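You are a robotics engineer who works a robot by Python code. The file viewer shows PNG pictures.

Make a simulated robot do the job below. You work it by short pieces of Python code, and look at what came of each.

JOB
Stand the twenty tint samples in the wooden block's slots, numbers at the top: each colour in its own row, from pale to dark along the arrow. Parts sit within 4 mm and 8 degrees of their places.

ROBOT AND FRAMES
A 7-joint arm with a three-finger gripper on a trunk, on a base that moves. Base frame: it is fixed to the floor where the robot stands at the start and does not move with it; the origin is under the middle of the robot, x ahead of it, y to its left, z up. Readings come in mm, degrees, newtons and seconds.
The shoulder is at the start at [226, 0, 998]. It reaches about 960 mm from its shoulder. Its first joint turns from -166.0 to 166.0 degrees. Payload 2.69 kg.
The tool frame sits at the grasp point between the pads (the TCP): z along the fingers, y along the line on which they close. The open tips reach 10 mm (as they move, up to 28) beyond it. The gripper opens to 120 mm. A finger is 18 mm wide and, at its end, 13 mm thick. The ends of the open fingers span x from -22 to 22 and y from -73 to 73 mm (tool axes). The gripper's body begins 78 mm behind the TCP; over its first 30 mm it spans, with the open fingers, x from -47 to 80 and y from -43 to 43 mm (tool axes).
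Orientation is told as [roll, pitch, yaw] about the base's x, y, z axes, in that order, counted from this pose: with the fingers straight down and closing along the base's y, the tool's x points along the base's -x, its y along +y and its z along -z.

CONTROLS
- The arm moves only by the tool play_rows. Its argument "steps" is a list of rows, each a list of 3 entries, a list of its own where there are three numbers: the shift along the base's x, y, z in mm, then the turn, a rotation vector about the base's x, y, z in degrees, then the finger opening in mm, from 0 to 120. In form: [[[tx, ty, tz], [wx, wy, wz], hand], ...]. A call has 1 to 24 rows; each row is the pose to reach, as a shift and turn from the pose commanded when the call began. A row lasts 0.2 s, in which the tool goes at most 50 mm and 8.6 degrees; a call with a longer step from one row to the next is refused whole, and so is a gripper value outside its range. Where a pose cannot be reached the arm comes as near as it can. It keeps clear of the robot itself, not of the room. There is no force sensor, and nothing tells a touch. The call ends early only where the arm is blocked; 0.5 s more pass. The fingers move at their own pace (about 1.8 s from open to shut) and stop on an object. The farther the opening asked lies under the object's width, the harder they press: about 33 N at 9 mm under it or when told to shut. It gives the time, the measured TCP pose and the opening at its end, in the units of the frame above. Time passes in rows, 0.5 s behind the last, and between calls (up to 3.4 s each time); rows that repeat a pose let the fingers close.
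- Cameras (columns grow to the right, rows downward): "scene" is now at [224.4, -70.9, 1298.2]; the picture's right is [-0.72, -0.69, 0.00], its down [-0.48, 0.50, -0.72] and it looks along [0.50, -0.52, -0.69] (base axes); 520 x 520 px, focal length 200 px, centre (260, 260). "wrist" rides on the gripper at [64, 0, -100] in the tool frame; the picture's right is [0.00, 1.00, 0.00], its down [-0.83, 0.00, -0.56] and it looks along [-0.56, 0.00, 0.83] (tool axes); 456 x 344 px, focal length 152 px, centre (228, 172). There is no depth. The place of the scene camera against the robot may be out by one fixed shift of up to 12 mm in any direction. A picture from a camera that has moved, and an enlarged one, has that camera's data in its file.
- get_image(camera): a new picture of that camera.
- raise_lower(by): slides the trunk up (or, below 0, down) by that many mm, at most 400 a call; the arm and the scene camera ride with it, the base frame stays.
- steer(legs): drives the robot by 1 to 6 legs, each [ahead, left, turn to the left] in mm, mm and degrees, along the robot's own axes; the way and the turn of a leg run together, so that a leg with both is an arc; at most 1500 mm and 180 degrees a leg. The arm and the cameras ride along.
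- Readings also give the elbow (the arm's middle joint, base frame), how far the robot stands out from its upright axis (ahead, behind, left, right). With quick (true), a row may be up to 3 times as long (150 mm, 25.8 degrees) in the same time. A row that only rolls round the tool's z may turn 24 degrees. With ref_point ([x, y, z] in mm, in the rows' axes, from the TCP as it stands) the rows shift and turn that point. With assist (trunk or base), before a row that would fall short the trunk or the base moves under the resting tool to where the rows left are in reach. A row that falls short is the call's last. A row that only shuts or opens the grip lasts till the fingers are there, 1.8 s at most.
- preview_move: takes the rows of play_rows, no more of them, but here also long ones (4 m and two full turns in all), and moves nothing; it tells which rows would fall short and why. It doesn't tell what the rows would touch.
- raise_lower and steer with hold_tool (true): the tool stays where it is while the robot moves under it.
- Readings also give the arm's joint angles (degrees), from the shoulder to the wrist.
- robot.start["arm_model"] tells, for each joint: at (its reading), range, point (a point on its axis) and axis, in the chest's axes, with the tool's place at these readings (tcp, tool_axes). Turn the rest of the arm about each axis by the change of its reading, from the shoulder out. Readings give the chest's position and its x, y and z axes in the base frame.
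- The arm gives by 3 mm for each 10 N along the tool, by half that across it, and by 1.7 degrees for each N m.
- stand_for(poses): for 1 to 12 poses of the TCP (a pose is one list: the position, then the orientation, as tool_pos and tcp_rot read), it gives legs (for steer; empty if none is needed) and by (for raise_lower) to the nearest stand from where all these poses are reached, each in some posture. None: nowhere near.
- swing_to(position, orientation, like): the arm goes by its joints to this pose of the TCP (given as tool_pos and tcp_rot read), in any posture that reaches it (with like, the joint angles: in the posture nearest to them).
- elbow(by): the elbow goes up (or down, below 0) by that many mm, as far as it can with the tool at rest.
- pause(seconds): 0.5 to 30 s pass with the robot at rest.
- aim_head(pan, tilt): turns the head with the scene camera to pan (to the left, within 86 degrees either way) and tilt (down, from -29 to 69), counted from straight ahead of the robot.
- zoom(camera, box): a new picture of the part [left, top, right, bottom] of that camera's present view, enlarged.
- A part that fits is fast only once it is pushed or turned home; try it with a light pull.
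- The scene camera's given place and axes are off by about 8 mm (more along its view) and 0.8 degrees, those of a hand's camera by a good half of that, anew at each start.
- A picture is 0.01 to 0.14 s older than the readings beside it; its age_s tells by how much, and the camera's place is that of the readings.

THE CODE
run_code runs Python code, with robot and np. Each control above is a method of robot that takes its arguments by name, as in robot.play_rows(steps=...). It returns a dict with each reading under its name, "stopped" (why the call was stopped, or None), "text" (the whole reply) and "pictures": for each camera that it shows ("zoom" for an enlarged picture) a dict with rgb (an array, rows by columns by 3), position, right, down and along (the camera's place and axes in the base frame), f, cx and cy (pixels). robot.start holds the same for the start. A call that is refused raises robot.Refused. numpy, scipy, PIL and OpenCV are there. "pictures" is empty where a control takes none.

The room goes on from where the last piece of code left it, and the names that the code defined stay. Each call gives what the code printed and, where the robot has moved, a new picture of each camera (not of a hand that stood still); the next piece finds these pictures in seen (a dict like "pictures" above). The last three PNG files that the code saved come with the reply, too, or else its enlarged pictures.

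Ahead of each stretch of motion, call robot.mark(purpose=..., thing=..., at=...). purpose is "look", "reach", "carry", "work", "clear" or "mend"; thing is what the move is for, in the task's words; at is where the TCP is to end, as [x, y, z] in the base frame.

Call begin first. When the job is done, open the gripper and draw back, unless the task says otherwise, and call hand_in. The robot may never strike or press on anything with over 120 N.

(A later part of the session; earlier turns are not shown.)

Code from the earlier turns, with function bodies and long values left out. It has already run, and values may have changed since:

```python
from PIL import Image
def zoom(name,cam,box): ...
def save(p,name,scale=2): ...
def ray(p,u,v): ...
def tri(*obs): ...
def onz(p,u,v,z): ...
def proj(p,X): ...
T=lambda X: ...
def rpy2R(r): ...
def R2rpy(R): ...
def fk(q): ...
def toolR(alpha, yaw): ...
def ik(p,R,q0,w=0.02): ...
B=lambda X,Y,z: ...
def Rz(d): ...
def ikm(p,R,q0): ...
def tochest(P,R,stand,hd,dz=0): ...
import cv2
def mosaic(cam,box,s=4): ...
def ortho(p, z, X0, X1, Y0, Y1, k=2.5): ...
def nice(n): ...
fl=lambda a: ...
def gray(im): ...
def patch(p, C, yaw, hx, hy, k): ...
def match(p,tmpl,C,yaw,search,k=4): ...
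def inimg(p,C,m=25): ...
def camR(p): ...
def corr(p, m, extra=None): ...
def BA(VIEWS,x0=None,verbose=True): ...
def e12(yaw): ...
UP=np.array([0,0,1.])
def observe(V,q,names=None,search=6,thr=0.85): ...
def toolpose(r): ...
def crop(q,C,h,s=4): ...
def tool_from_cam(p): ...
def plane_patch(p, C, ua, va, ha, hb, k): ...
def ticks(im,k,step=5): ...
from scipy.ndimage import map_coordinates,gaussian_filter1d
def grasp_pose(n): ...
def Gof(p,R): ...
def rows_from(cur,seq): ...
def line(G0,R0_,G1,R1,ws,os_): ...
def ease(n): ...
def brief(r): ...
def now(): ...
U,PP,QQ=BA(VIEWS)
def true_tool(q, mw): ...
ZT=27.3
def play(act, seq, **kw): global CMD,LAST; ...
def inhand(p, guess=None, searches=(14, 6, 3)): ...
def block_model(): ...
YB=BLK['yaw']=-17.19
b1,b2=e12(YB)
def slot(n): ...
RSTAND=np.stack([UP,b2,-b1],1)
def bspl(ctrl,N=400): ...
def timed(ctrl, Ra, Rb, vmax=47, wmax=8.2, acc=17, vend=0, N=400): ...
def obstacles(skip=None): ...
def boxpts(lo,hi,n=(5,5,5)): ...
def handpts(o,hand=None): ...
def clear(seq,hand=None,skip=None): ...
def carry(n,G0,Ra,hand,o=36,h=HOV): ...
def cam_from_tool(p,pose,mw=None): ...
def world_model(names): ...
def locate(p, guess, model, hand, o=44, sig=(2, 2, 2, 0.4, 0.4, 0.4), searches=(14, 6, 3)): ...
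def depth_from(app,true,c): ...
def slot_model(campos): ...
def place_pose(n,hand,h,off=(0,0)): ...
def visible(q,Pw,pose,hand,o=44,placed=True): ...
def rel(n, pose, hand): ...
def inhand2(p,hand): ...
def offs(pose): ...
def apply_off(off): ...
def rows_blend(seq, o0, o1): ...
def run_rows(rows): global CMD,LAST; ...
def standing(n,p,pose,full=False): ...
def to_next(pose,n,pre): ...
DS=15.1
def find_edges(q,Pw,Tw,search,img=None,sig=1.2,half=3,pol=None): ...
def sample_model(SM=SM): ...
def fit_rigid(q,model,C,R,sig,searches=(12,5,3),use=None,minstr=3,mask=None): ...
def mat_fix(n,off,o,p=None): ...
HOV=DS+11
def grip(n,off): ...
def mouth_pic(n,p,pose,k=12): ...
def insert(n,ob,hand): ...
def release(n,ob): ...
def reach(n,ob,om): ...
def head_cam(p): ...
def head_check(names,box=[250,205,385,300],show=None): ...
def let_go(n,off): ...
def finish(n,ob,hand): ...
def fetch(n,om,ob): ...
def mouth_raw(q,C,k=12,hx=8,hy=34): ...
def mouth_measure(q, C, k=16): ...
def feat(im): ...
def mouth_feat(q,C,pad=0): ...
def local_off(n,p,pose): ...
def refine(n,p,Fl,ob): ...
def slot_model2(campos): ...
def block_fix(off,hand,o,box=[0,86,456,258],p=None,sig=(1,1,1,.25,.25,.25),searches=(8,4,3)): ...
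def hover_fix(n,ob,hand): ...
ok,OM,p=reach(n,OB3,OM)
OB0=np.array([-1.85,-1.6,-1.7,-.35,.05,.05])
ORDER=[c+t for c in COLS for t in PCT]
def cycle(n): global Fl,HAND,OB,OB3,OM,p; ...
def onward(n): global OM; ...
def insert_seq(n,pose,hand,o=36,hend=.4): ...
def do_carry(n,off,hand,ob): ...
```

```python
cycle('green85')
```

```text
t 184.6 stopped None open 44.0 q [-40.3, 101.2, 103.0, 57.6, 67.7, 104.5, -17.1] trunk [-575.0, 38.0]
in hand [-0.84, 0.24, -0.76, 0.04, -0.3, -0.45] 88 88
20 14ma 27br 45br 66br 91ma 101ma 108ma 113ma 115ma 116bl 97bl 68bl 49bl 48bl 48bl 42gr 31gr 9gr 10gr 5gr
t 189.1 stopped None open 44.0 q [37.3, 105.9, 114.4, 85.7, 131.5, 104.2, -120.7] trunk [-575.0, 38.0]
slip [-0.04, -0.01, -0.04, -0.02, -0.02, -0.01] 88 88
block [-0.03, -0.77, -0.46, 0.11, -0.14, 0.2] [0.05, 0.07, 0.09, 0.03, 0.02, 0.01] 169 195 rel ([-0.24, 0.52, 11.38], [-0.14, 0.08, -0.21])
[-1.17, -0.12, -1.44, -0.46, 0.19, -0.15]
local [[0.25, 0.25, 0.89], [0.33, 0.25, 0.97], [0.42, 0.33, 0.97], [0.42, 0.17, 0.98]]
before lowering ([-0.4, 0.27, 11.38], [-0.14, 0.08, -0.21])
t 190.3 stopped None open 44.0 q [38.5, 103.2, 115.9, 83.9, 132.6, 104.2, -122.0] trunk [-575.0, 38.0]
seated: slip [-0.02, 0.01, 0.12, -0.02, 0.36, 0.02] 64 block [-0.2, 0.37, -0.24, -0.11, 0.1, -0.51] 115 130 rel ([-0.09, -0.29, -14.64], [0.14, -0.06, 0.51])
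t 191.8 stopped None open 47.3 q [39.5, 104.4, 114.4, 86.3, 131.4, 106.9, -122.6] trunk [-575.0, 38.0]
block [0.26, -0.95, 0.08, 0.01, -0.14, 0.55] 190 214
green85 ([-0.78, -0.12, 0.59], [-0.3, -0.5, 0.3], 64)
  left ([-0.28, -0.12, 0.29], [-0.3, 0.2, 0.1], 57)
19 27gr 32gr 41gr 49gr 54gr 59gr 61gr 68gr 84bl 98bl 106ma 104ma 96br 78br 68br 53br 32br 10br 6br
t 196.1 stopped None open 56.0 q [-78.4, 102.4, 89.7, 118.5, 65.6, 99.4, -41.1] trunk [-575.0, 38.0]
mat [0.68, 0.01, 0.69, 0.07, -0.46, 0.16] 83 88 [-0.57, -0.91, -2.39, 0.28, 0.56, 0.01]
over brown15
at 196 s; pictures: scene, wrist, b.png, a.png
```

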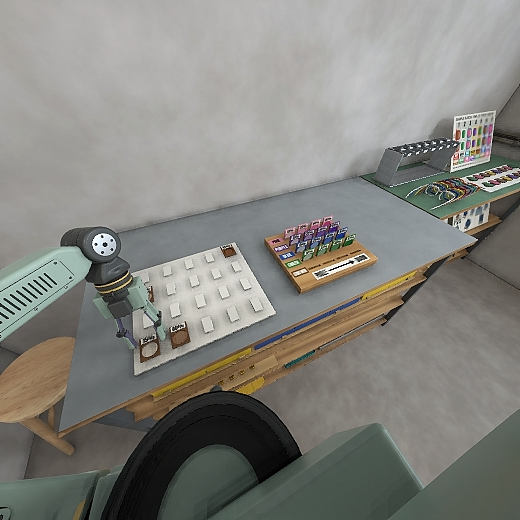

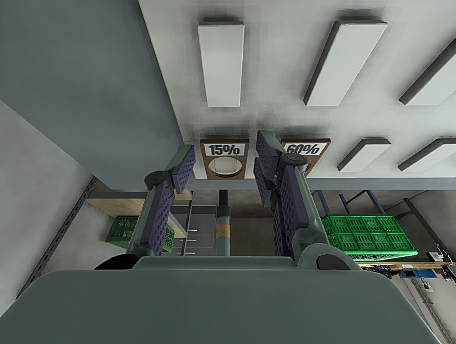

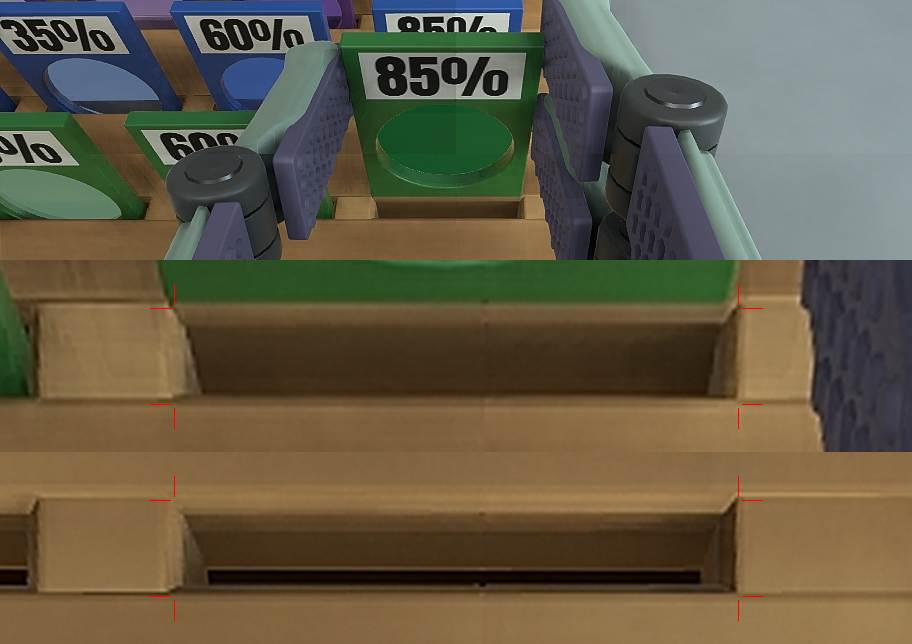

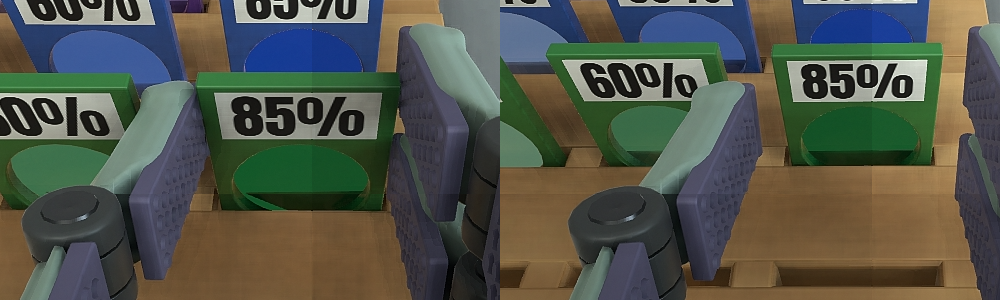

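```python
n='brown15'
HAND,OB,p,Fl=fetch(n,OM,OB0);print(Fl['info'])
print(local_off(n,p,Fl['pose']).round(2).tolist())
```

```text
t 197.8 stopped None open 43.8 q [-78.8, 102.2, 90.0, 119.3, 66.6, 98.7, -41.4] trunk [-575.0, 38.0]
in hand [-0.83, 0.06, -0.1, -0.25, 0.2, 0.04] 78 88
16 14ma 18br 44br 69br 84br 97br 114ma 117ma 117ma 112bl 92bl 78gr 55gr 39gr 23bl 11bl
t 201.4 stopped None open 43.8 q [20.0, 113.4, 111.6, 123.9, 125.4, 115.5, -139.4] trunk [-575.0, 38.0]
slip [-0.79, 0.02, -0.62, -0.14, 0.18, 0.07] 88 88
block [0.35, -0.36, 0.37, 0.18, -0.08, -0.18] [0.04, 0.06, 0.08, 0.03, 0.02, 0.01] 221 241 rel ([0.06, 0.11, 9.82], [-0.27, 0.2, 0.04])
[-1.55, -0.54, -2.27, -0.53, 0.13, 0.23]
{'Ab': (22, -0.24), 'Al': (10, 1.13), 'At': (22, 0.39), 'E43': (6, 0.09), 'Lb0': (12, 0.0), 'Lb1': (13, 0.06), 'Lb2': (4, -0.02), 'Lb4': (2, 0.22), 'Ll0': (10, -0.24), 'Ll1': (10, -0.18), 'Ll2': (10, -0.02), 'Ll3': (10, 0.15), 'Lr4': (9, 0.45), 'Lt0': (13, -0.08), 'Lt1': (12, -0.26), 'Lt2': (12, -0.2), 'Lt3': (3, -0.03), 'Lt4': (1, -0.37), 'N40': (12, -0.72), 'N42': (5, -0.06), 'N43': (12, 0.1), 'R40': (7, 0.04), 'far': (7, -0.63), 'right': (7, 0.08)}
[[0.0, 0.08, 0.83], [0.17, 0.25, 0.92]]
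at 201 s; pictures: scene, wrist, b.png
```

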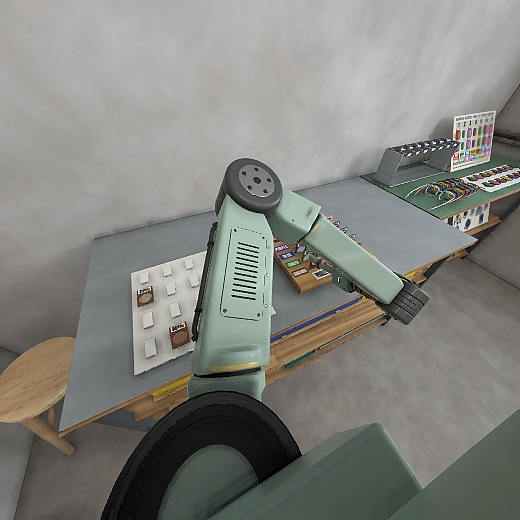

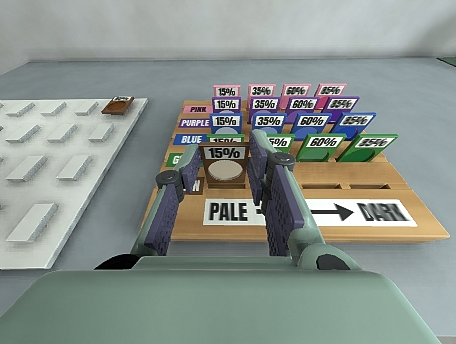

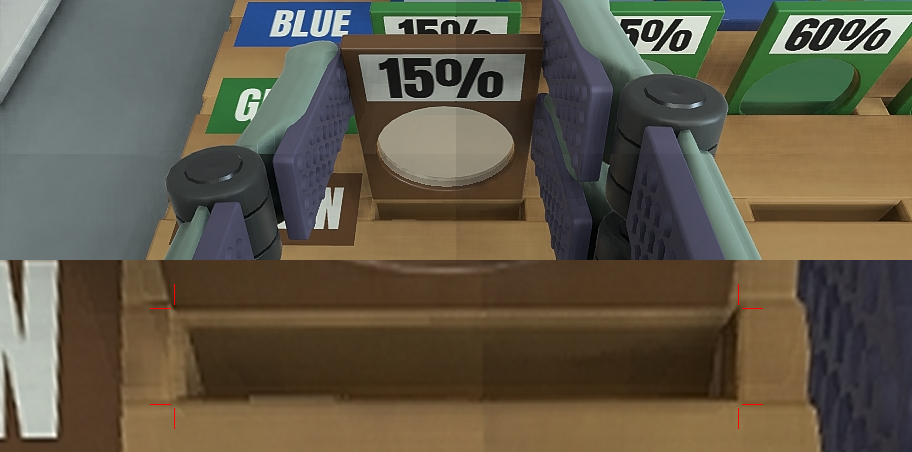

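```python
p6=mosaic('wrist',[190,135,266,192],6)
tp,tR=tool_from_cam(p6);q=corr(p6,U['mw'])
C=tp+tR@HAND[0];R=tR@HAND[1]
im=plane_patch(q,C,R[:,0],R[:,1],33,26,12)
g=im.astype(float).sum(2);ys=26-(np.arange(g.shape[1])+.5)/12;xs=33-(np.arange(g.shape[0])+.5)/12
def pk(pr,ax,lo,hi):
    d=abs(gaussian_filter1d(pr,1.5,order=1));m=np.where((ax>lo)&(ax<hi))[0];i=m[d[m].argmax()]
    return round(float(ax[i]-.5*(d[i-1]-d[i+1])/(d[i-1]-2*d[i]+d[i+1])/12),2)
pr=g[(xs>15)&(xs<26)].mean(0);print('label sides',pk(pr,ys,17,19),pk(pr,ys,-19,-17))
pr=g[(xs>-28)&(xs<-20)].mean(0);print('outer sides',pk(pr,ys,21,23),pk(pr,ys,-23,-21))
pr=g[:,(abs(ys)>15.5)&(abs(ys)<17)].mean(1);print('label top, bottom, foot',pk(pr,xs,27,29),pk(pr,xs,12,14),pk(pr,xs,-31,-29))
Image.fromarray(np.hstack([cv2.resize(p6['rgb'],(1050,792),interpolation=cv2.INTER_CUBIC)[:,200:850],im])).save('a.png')
```

```text
label sides 17.99 -17.99
outer sides 21.75 -21.58
label top, bottom, foot 28.13 13.02 -29.82
at 201 s; pictures: a.png
```

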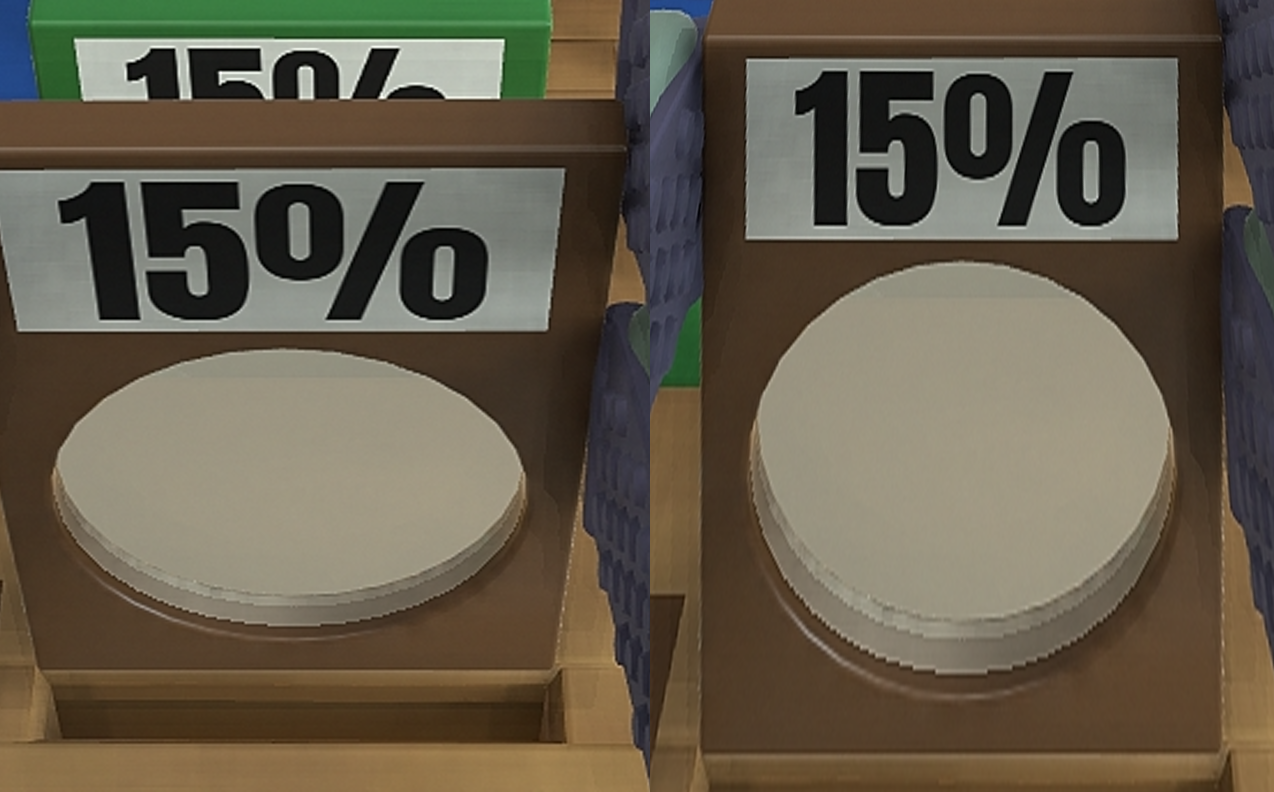

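```python
def find_edges(q,Pw,Tw,search,img=None,sig=1.2,half=3,pol=None):
    img=q['rgb'].astype(np.float32) if img is None else img
    uv=proj(q,Pw);t=proj(q,Pw+0.2*Tw)-uv;t/=np.linalg.norm(t,axis=1)[:,None];n=np.stack([-t[:,1],t[:,0]],1)
    s=np.arange(-search-4,search+4.01,.5);al=np.arange(-half,half+1)
    G=uv[:,None,None,:]+s[None,:,None,None]*n[:,None,None,:]+al[None,None,:,None]*t[:,None,None,:]-.5
    H,W=img.shape[:2];ok=(G[...,0].min((1,2))>0)&(G[...,0].max((1,2))<W-1)&(G[...,1].min((1,2))>0)&(G[...,1].max((1,2))<H-1)
    prof=np.stack([map_coordinates(img[...,c],[G[...,1],G[...,0]],order=1,mode='nearest').mean(2) for c in range(3)],-1)
    g=np.linalg.norm(gaussian_filter1d(prof,sig*2,axis=1,order=1),axis=2)*2
    g0=g.copy()
    if pol is not None and pol.any():
        sat=prof.max(2)-prof.min(2);wh=prof.min(2)-sat
        gw=gaussian_filter1d(wh,sig*2,axis=1,order=1)*2;gs=gaussian_filter1d(sat,sig*2,axis=1,order=1)*2
        from scipy.ndimage import maximum_filter1d
        gate=maximum_filter1d(((gw>.35*g)&(gs<-.04*g)).astype(float),5,axis=1)*(gw>0)
        g=np.where(pol[:,None],g*gate,g)
    g[:,:7]=0;g[:,-7:]=0
    wgt=np.exp(-.5*(s/(search*0.9))**2)
    i=(g*wgt).argmax(1);k=np.arange(len(i));i=np.clip(i,1,len(s)-2)
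    den=g0[k,i-1]-2*g0[k,i]+g0[k,i+1];d=np.where(den<-1e-6,.5*(g0[k,i-1]-g0[k,i+1])/np.minimum(den,-1e-6),0)
    off=s[i]+np.clip(d,-1,1)*.5
    return uv+off[:,None]*n,n,np.where(ok&(i>7)&(i<len(s)-8),g[k,i],0)
F=inhand(p6,HAND,searches=(8,4,3));print(F['x'].round(2).tolist(),F['inl'])
OB=refine(n,p,Fl,OB);print(rel(n,apply_off(OB),HAND))
OB3=finish(n,OB,HAND)
onward(n)
```

```text
[0.0, -0.0, 0.0, -0.0, -0.0, 0.0] 88
local [[0.0, 0.08, 0.83], [0.17, 0.25, 0.92]]
([0.18, -0.06, 9.82], [-0.27, 0.2, 0.04])
t 202.7 stopped None open 43.8 q [21.6, 110.8, 114.7, 123.0, 127.4, 115.8, -141.0] trunk [-575.0, 38.0]
seated: slip [-0.05, 0.02, 0.14, 0.13, 0.5, -0.08] 64 block [-0.76, -0.05, 0.42, -0.13, 0.07, -0.01] 231 243 rel ([0.29, 0.37, -15.31], [0.15, -0.03, 0.01])
t 204.0 stopped None open 47.1 q [25.4, 115.1, 115.1, 124.5, 120.6, 115.6, -145.0] trunk [-575.0, 38.0]
block [0.19, -0.77, 1.15, -0.01, 0.19, 0.02] 234 252
brown15 ([0.3, 0.44, -1.09], [-0.2, 0.1, 0.1], 64)
16 26br 27br 28br 29br 59br 82bl 106ma 106ma 106ma 104ma 97ma 77br 58br 35br 10br 6br
t 207.6 stopped None open 56.0 q [-55.2, 103.1, 97.4, 83.1, 66.6, 101.9, -28.0] trunk [-575.0, 38.0]
mat [0.49, -0.49, -0.6, 0.1, -0.14, -0.04] 88 88 [-0.35, -0.35, -0.96, 0.16, 0.26, 0.21]
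over brown35
at 208 s; pictures: scene, wrist, a.png
```

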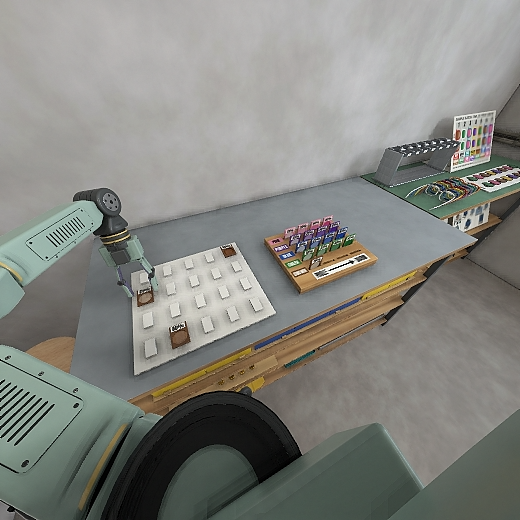

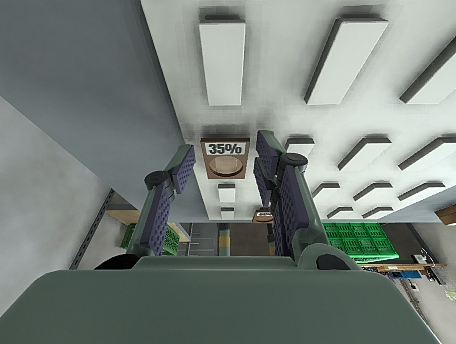

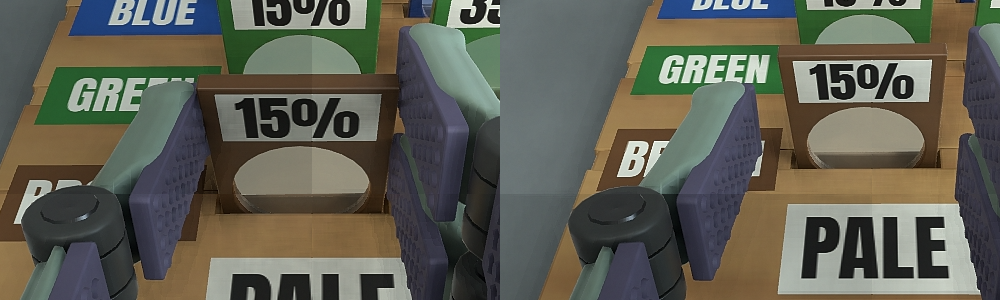

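```python
cycle('brown35')
```

```text
t 209.2 stopped None open 44.0 q [-55.3, 102.7, 97.6, 84.0, 67.1, 101.2, -28.5] trunk [-575.0, 38.0]
in hand [-0.56, 0.29, -0.38, 0.23, 0.01, -0.69] 88 88
18 13ma 26ma 55ma 79ma 94ma 104ma 111ma 115ma 117ma 117ma 101bl 81gr 52br 43br 32br 10br 11br 5br
t 213.3 stopped None open 44.0 q [26.1, 111.5, 112.1, 113.6, 126.7, 113.4, -135.0] trunk [-575.0, 38.0]
slip [-0.03, -0.06, -0.04, -0.25, -0.04, 0.2] 88 88
block [-0.21, -0.41, -0.43, 0.21, -0.07, -0.07] [0.03, 0.08, 0.05, 0.03, 0.02, 0.02] 201 211 rel ([0.13, 0.09, 11.4], [-0.43, -0.03, -0.18])
[-0.99, -0.49, -1.47, -0.56, 0.12, 0.12]
local [[0.17, 0.17, 0.8], [0.33, 0.33, 0.91]]
before lowering ([0.08, -0.16, 11.4], [-0.43, -0.03, -0.18])
t 214.6 stopped None open 44.0 q [27.3, 108.9, 114.6, 112.6, 128.2, 113.2, -136.2] trunk [-575.0, 38.0]
seated: slip [-0.05, 0.05, 0.07, 0.25, 0.32, -0.17] 64 block [-0.45, 0.11, -0.09, -0.34, -0.15, 0.17] 168 178 rel ([-0.22, -0.02, -14.91], [0.28, 0.24, -0.17])
t 216.1 stopped None open 47.3 q [30.5, 112.1, 114.8, 113.9, 123.0, 114.1, -139.0] trunk [-575.0, 38.0]
block [-0.29, -1.58, 1.65, 0.38, 0.21, 0.21] 173 179
brown35 ([0.04, 0.86, -0.61], [-0.4, 0.1, -0.3], 64)
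  left ([0.07, 0.71, -0.75], [-0.6, -0.1, -0.3], 57)
16 26br 29br 37br 44br 49br 56br 81bl 91bl 107ma 105ma 97ma 75br 56br 32br 10br 6br
t 220.0 stopped None open 55.9 q [-70.5, 102.3, 88.5, 121.5, 62.9, 97.0, -52.0] trunk [-575.0, 38.0]
mat [-0.47, -0.46, -0.1, 0.08, -0.23, -0.11] 88 88 [0.6, -0.64, -1.5, 0.2, 0.34, 0.28]
over brown60
at 220 s; pictures: scene, wrist, b.png, a.png
```

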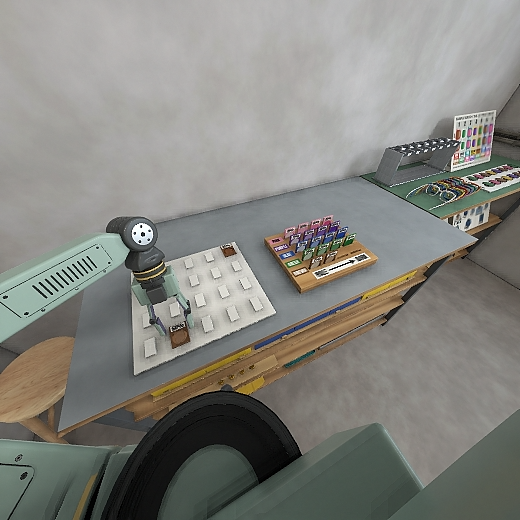

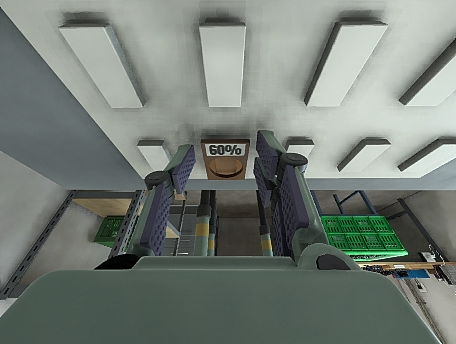

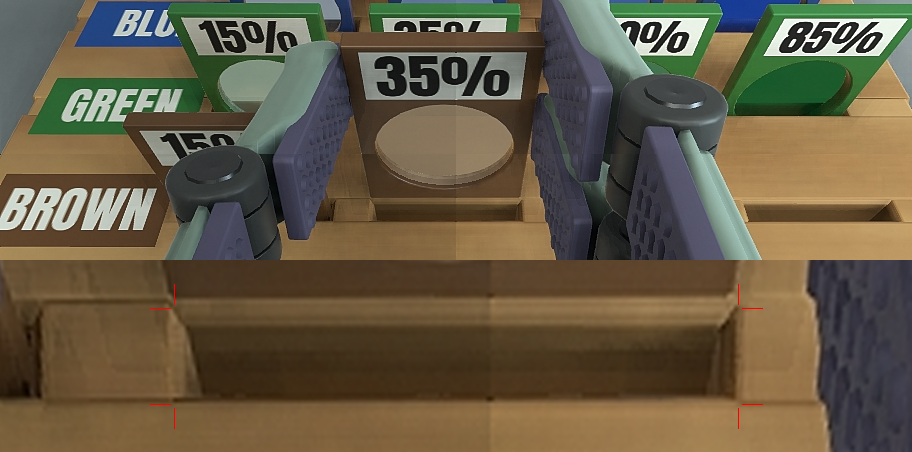

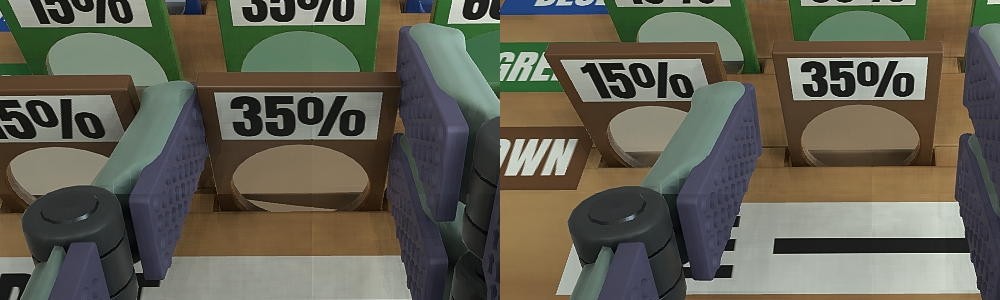

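```python
cycle('brown60')
```

```text
t 221.6 stopped None open 43.9 q [-70.7, 102.0, 89.0, 122.3, 63.7, 96.5, -52.4] trunk [-575.0, 38.0]
in hand [0.26, 0.22, -0.56, -0.17, 0.09, -0.38] 88 88
17 13ma 26ma 56ma 80ma 95ma 105ma 112ma 115ma 101bl 83br 56br 49br 43br 32br 10br 11br 4br
t 225.4 stopped None open 43.9 q [34.1, 110.1, 114.7, 101.1, 126.5, 110.4, -130.3] trunk [-575.0, 38.0]
slip [-0.03, 0.01, -0.01, 0.04, 0.05, -0.04] 88 88
block [0.85, 0.41, -0.95, 0.14, 0.02, 0.27] [0.04, 0.09, 0.08, 0.03, 0.02, 0.02] 150 152 rel ([-0.66, -0.84, 11.94], [-0.09, -0.01, -0.23])
[-2.05, -1.3, -0.95, -0.49, 0.03, -0.22]
local [[0.25, 0.17, 0.84], [0.33, 0.33, 0.9]]
before lowering ([-0.75, -1.09, 11.94], [-0.09, -0.01, -0.23])
t 226.7 stopped None open 43.9 q [35.4, 108.1, 117.4, 100.2, 127.1, 109.8, -132.8] trunk [-575.0, 38.0]
seated: slip [-0.04, -0.0, 0.13, 0.04, 0.44, 0.01] 64 block [-0.54, -0.41, 0.12, 0.13, 0.03, -0.25] 109 112 rel ([0.0, 0.31, -14.99], [-0.11, -0.06, 0.25])
t 228.2 stopped None open 47.0 q [36.9, 108.8, 115.3, 101.3, 124.9, 112.6, -133.1] trunk [-575.0, 38.0]
block [-0.06, -0.53, 0.51, -0.22, -0.31, 0.06] 119 122
brown60 ([-0.48, 0.4, 0.1], [-0.3, 0.2, 0.1], 64)
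  left ([-0.29, 0.81, -0.12], [-0.3, 0.1, -0.3], 58)
15 26br 26br 23br 24br 33br 37gr 41gr 42bl 48bl 64pu 75bl 61br 35br 10br 6br
t 231.6 stopped None open 56.0 q [-14.3, 96.1, 92.6, 54.0, 70.2, 106.1, -42.7] trunk [-575.0, 38.0]
mat [-0.71, 0.47, -0.12, 0.09, -0.05, 0.05] 88 88 [0.48, -1.64, -1.4, 0.15, 0.17, 0.12]
over brown85
at 232 s; pictures: scene, wrist, b.png, a.png
```

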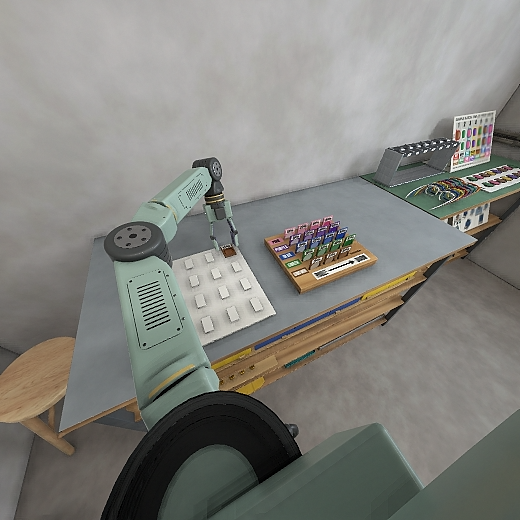

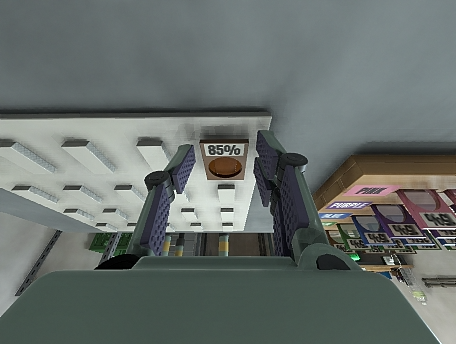

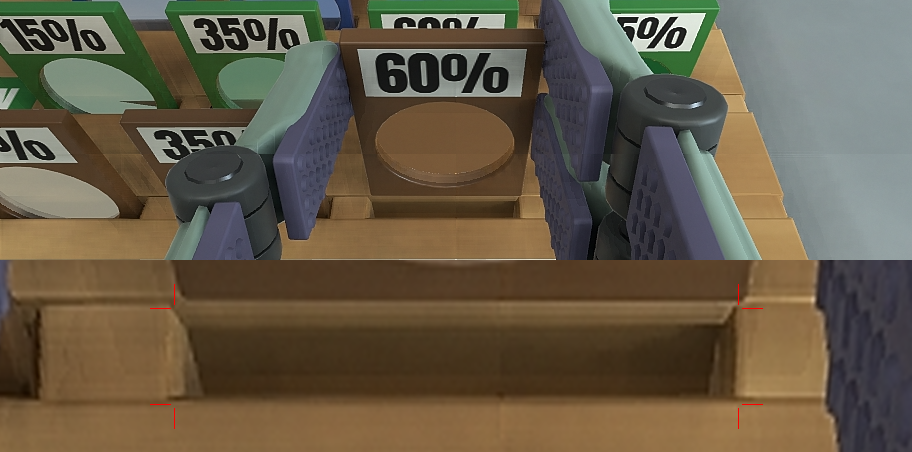

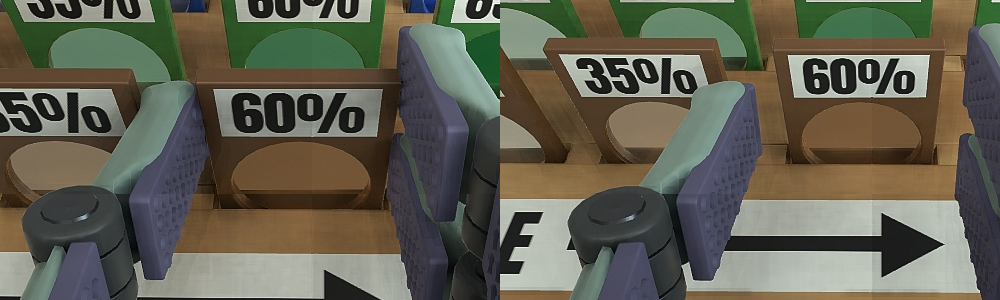

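```python
n='brown85'
G1,R1=grasp_pose(n);c_=clear(carry(n,G1,R1,HAND,h=HOV),HAND,n);print(c_)
import re
assert min(int(re.match(r'\d+',s).group()) for s in c_.split()[2:-4])>20
HAND,OB,p,Fl=fetch(n,OM,OB0);print(Fl['info'])
print(local_off(n,p,Fl['pose']).round(2).tolist())
```

```text
13ma 26ma 56ma 82ma 86bl 79pu 60bl 52bl 52bl 52gr 48gr 45gr 34br 11br 12br 4br
t 233.2 stopped None open 44.2 q [-15.0, 95.6, 92.7, 55.4, 70.2, 105.5, -43.2] trunk [-575.0, 38.0]
in hand [-0.05, 0.12, -0.4, -0.01, -0.01, -0.05] 88 88
16 13ma 26ma 56ma 82ma 86bl 79pu 60bl 52bl 52bl 52gr 48gr 45gr 34br 11br 12br 5br
t 236.8 stopped None open 44.2 q [41.3, 107.1, 115.8, 87.6, 127.8, 107.8, -124.4] trunk [-575.0, 38.0]
slip [-0.02, 0.01, -0.05, 0.06, -0.11, -0.05] 88 88
block [1.29, -1.05, -0.32, 0.28, -0.08, 0.01] [0.04, 0.09, 0.1, 0.03, 0.02, 0.01] 149 163 rel ([-1.41, 0.39, 11.32], [-0.24, -0.12, 0.05])
[-2.49, 0.16, -1.58, -0.63, 0.13, 0.04]
{'Ab': (28, -0.33), 'Al': (10, 0.04), 'Ar': (10, 1.21), 'At': (28, 0.25), 'Lb1': (3, -0.08), 'Lb4': (14, 0.05), 'Ll0': (5, -0.05), 'Ll1': (5, -0.13), 'Ll3': (3, -0.15), 'Ll4': (10, -0.06), 'Lr4': (2, 1.13), 'Lt3': (7, -0.4), 'Lt4': (3, -0.37), 'N43': (12, -0.07), 'R43': (8, 0.25), 'far': (2, 1.68), 'right': (13, 0.35)}
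[[0.17, 0.33, 0.87], [0.42, 0.33, 0.94]]
at 237 s; pictures: scene, wrist, b.png
```

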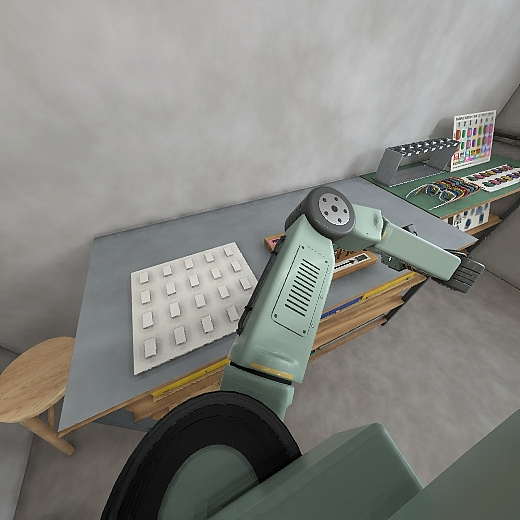

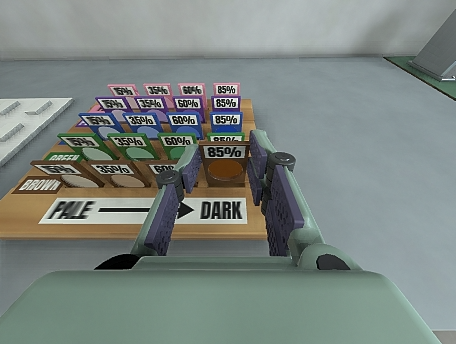

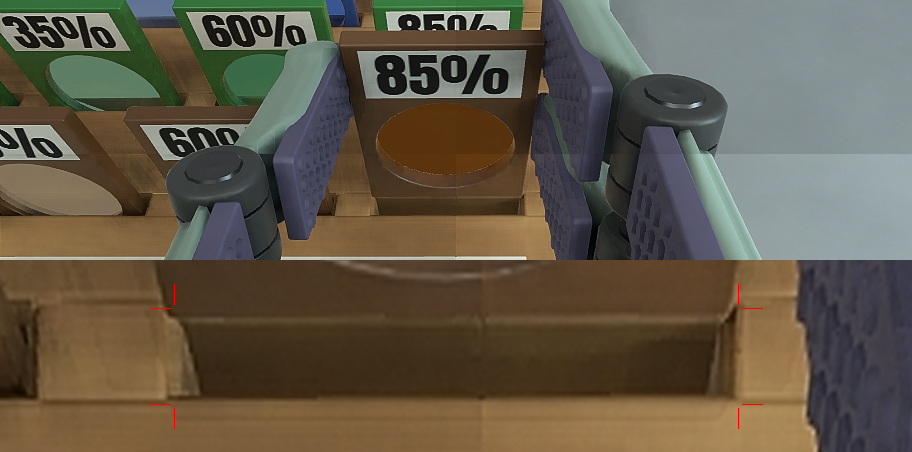

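```python
OB=refine(n,p,Fl,OB);print(rel(n,apply_off(OB),HAND))
OB3=finish(n,OB,HAND)
pose=apply_off(OB3);G0,Ra=Gof(*pose),pose[1]
Rb=toolR(-52,YB);Ge=G0-22*b1+135*UP+55*b2
ctrl=[np.r_[G0,0,120],np.r_[G0-12*Ra[:,2]+14*UP,0,120],np.r_[G0-20*b1+80*UP+12*b2,.5,120],np.r_[Ge,1,120]]
seq=timed(ctrl,Ra,Rb,vmax=30,acc=10);print(len(seq),clear(seq))
rows=rows_blend(seq,OB3,OB3);pv=robot.preview_move(steps=rows)['text'];print(pv)
assert 'every row is in reach' in pv
robot.mark(purpose='clear',thing='tint samples in the wooden block',at=fl(Ge-ZT*Rb[:,2]))
r=run_rows(rows)
PF=mosaic('wrist',[0,40,342,258],4);Image.fromarray(PF['rgb']).save('c.png')
```

```text
local [[0.17, 0.33, 0.87], [0.42, 0.33, 0.94]]
([-1.51, 0.05, 11.32], [-0.24, -0.12, 0.05])
t 238.1 stopped None open 44.2 q [42.0, 104.6, 117.3, 86.4, 129.1, 107.2, -125.4] trunk [-575.0, 38.0]
seated: slip [-0.03, 0.0, 0.16, 0.03, 0.52, -0.01] 64 block [-0.76, -0.4, -0.55, -0.06, 0.13, -0.05] 108 110 rel ([0.25, 0.36, -14.31], [0.1, -0.1, 0.05])
t 239.6 stopped None open 47.1 q [43.5, 105.5, 115.8, 87.6, 127.6, 110.0, -125.8] trunk [-575.0, 38.0]
block [-0.48, 0.08, 0.67, -0.06, 0.1, 0.05] 133 135
brown85 ([-0.32, 0.29, 0.49], [-0.3, 0.1, -0.2], 64)
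  left ([-0.57, 0.5, 0.18], [-0.3, 0.1, 0.1], 56)
8 25br 30br 43br 64br 82br 102br 119br 128br
every row is in reach
t 241.6 stopped None open 119.7 q [29.1, 118.5, 93.5, 95.4, 106.8, 111.2, -115.5] trunk [-575.0, 38.0]
at 242 s; pictures: scene, wrist, a.png, c.png
```

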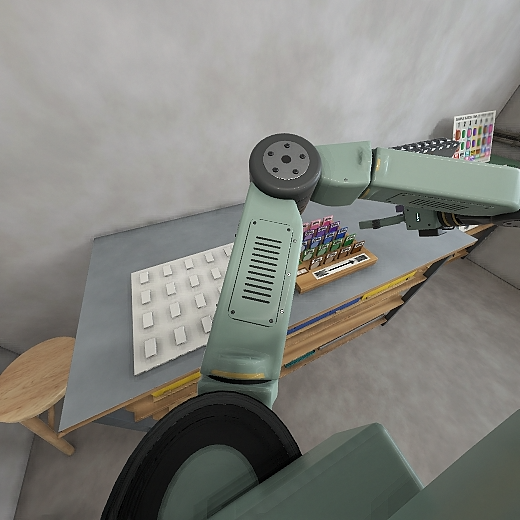

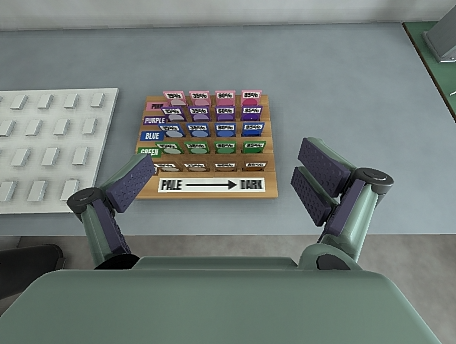

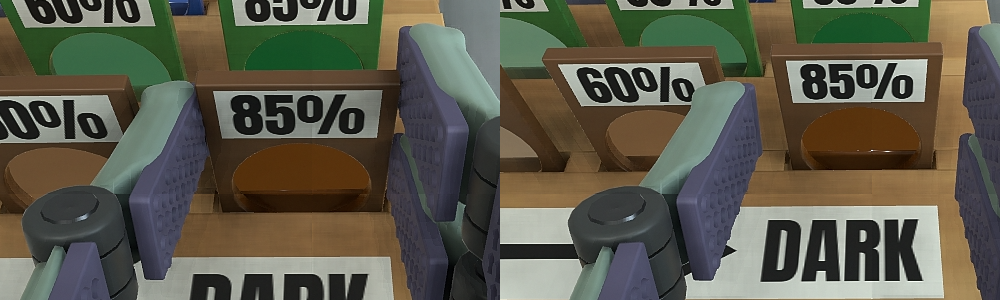

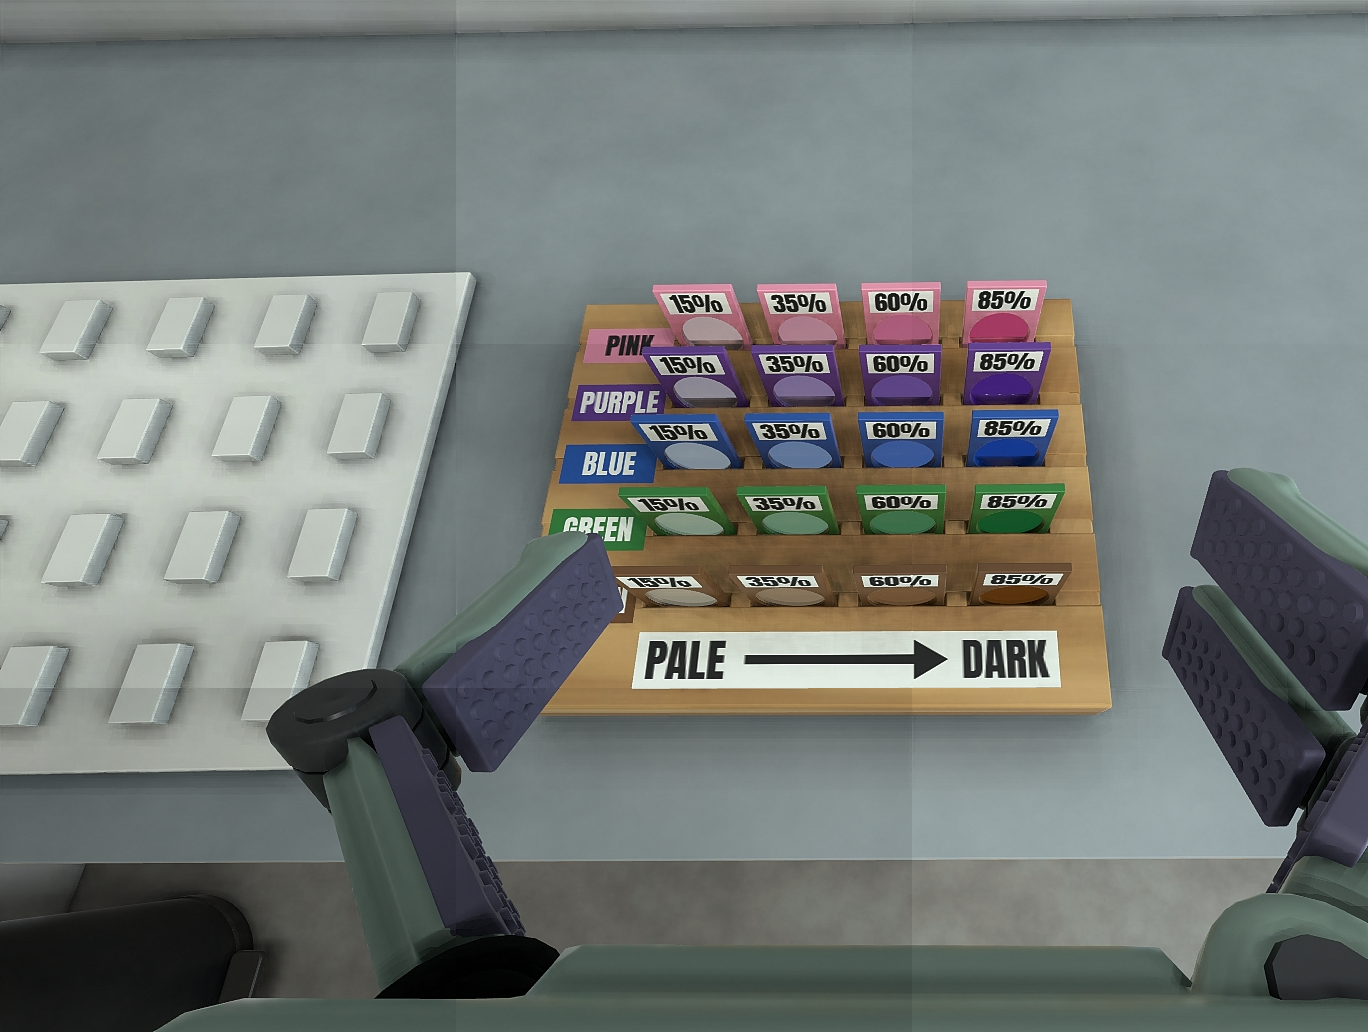

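```python
p=mosaic('wrist',[130,84,282,198],6);g=apply_off(OB3)
Fl=locate(p,g,slot_model2(cam_from_tool(p,g)['position']),None,120,sig=(2,2,2,.3,.3,.3),searches=(10,5,3))
print('block',Fl['x'].round(2).tolist(),Fl['inl'],Fl['n'])
q=cam_from_tool(p,Fl['pose'])
for n in ORDER:
    best=None
    for dx in (0,-1.5,1.5,-3):
        G=fit_rigid(q,sample_model(),slot(n)+(dx-2.5)*b1+(30-DS)*UP,RSTAND,[2,1,.7,1,1,1],searches=(3,2,2),use=['lt','lb','ll','lr'])
        if best is None or G['inl']>best['inl']:best=G
    G=best;lab=Rz(YB).T@(G['C']+G['R']@np.array([20.6,0,-2.5])-slot(n)-(50.6-DS)*UP)
    print(n,'label off',lab.round(1).tolist(),'lean about %.1f deg'%np.degrees(np.hypot(*lab[:2])/50.6),G['inl'])
Image.fromarray(p['rgb']).save('a.png')
```

```text
block [-1.69, -2.63, -1.06, 0.54, -0.34, 0.01] 211 231
pink15 label off [0.0, 1.4, 0.6] lean about 1.6 deg 64
pink35 label off [0.1, 1.6, 0.9] lean about 1.8 deg 64
pink60 label off [0.3, 0.2, 1.6] lean about 0.4 deg 40
pink85 label off [1.0, 1.4, 2.2] lean about 2.0 deg 64
purple15 label off [-0.1, 1.4, 0.7] lean about 1.6 deg 64
purple35 label off [0.2, 1.4, 1.3] lean about 1.6 deg 64
purple60 label off [0.3, 0.0, 1.3] lean about 0.4 deg 40
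purple85 label off [1.8, 0.1, 1.1] lean about 2.1 deg 40
blue15 label off [-0.4, 1.5, 0.4] lean about 1.8 deg 64
blue35 label off [-0.1, 1.4, 0.9] lean about 1.6 deg 64
blue60 label off [-0.1, 1.5, 1.7] lean about 1.7 deg 64
blue85 label off [0.9, 1.2, 2.0] lean about 1.7 deg 64
green15 label off [-1.3, 1.2, 0.9] lean about 2.1 deg 64
green35 label off [-1.0, 1.6, 1.1] lean about 2.1 deg 64
green60 label off [-0.4, 1.2, 1.1] lean about 1.5 deg 64
green85 label off [-0.5, 1.3, 2.0] lean about 1.5 deg 64
brown15 label off [-0.4, 0.8, 0.1] lean about 1.0 deg 63
brown35 label off [-0.7, 1.7, 1.5] lean about 2.1 deg 64
brown60 label off [0.2, -0.0, -0.3] lean about 0.2 deg 42
brown85 label off [0.0, 1.4, 2.0] lean about 1.6 deg 64
at 242 s; pictures: a.png
```

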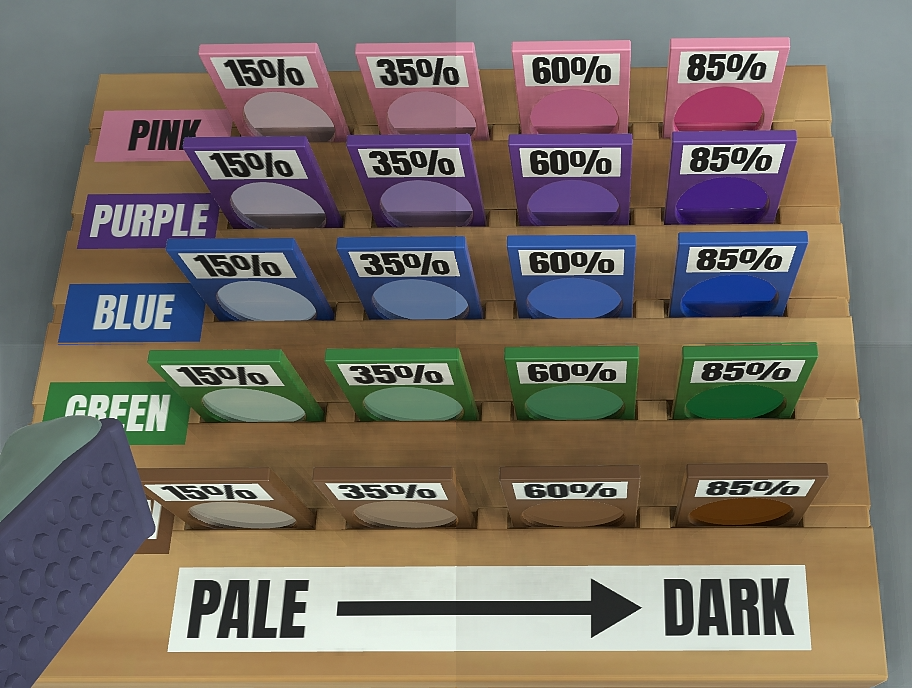

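Request:
hand_in()

```text
Handed in.
```

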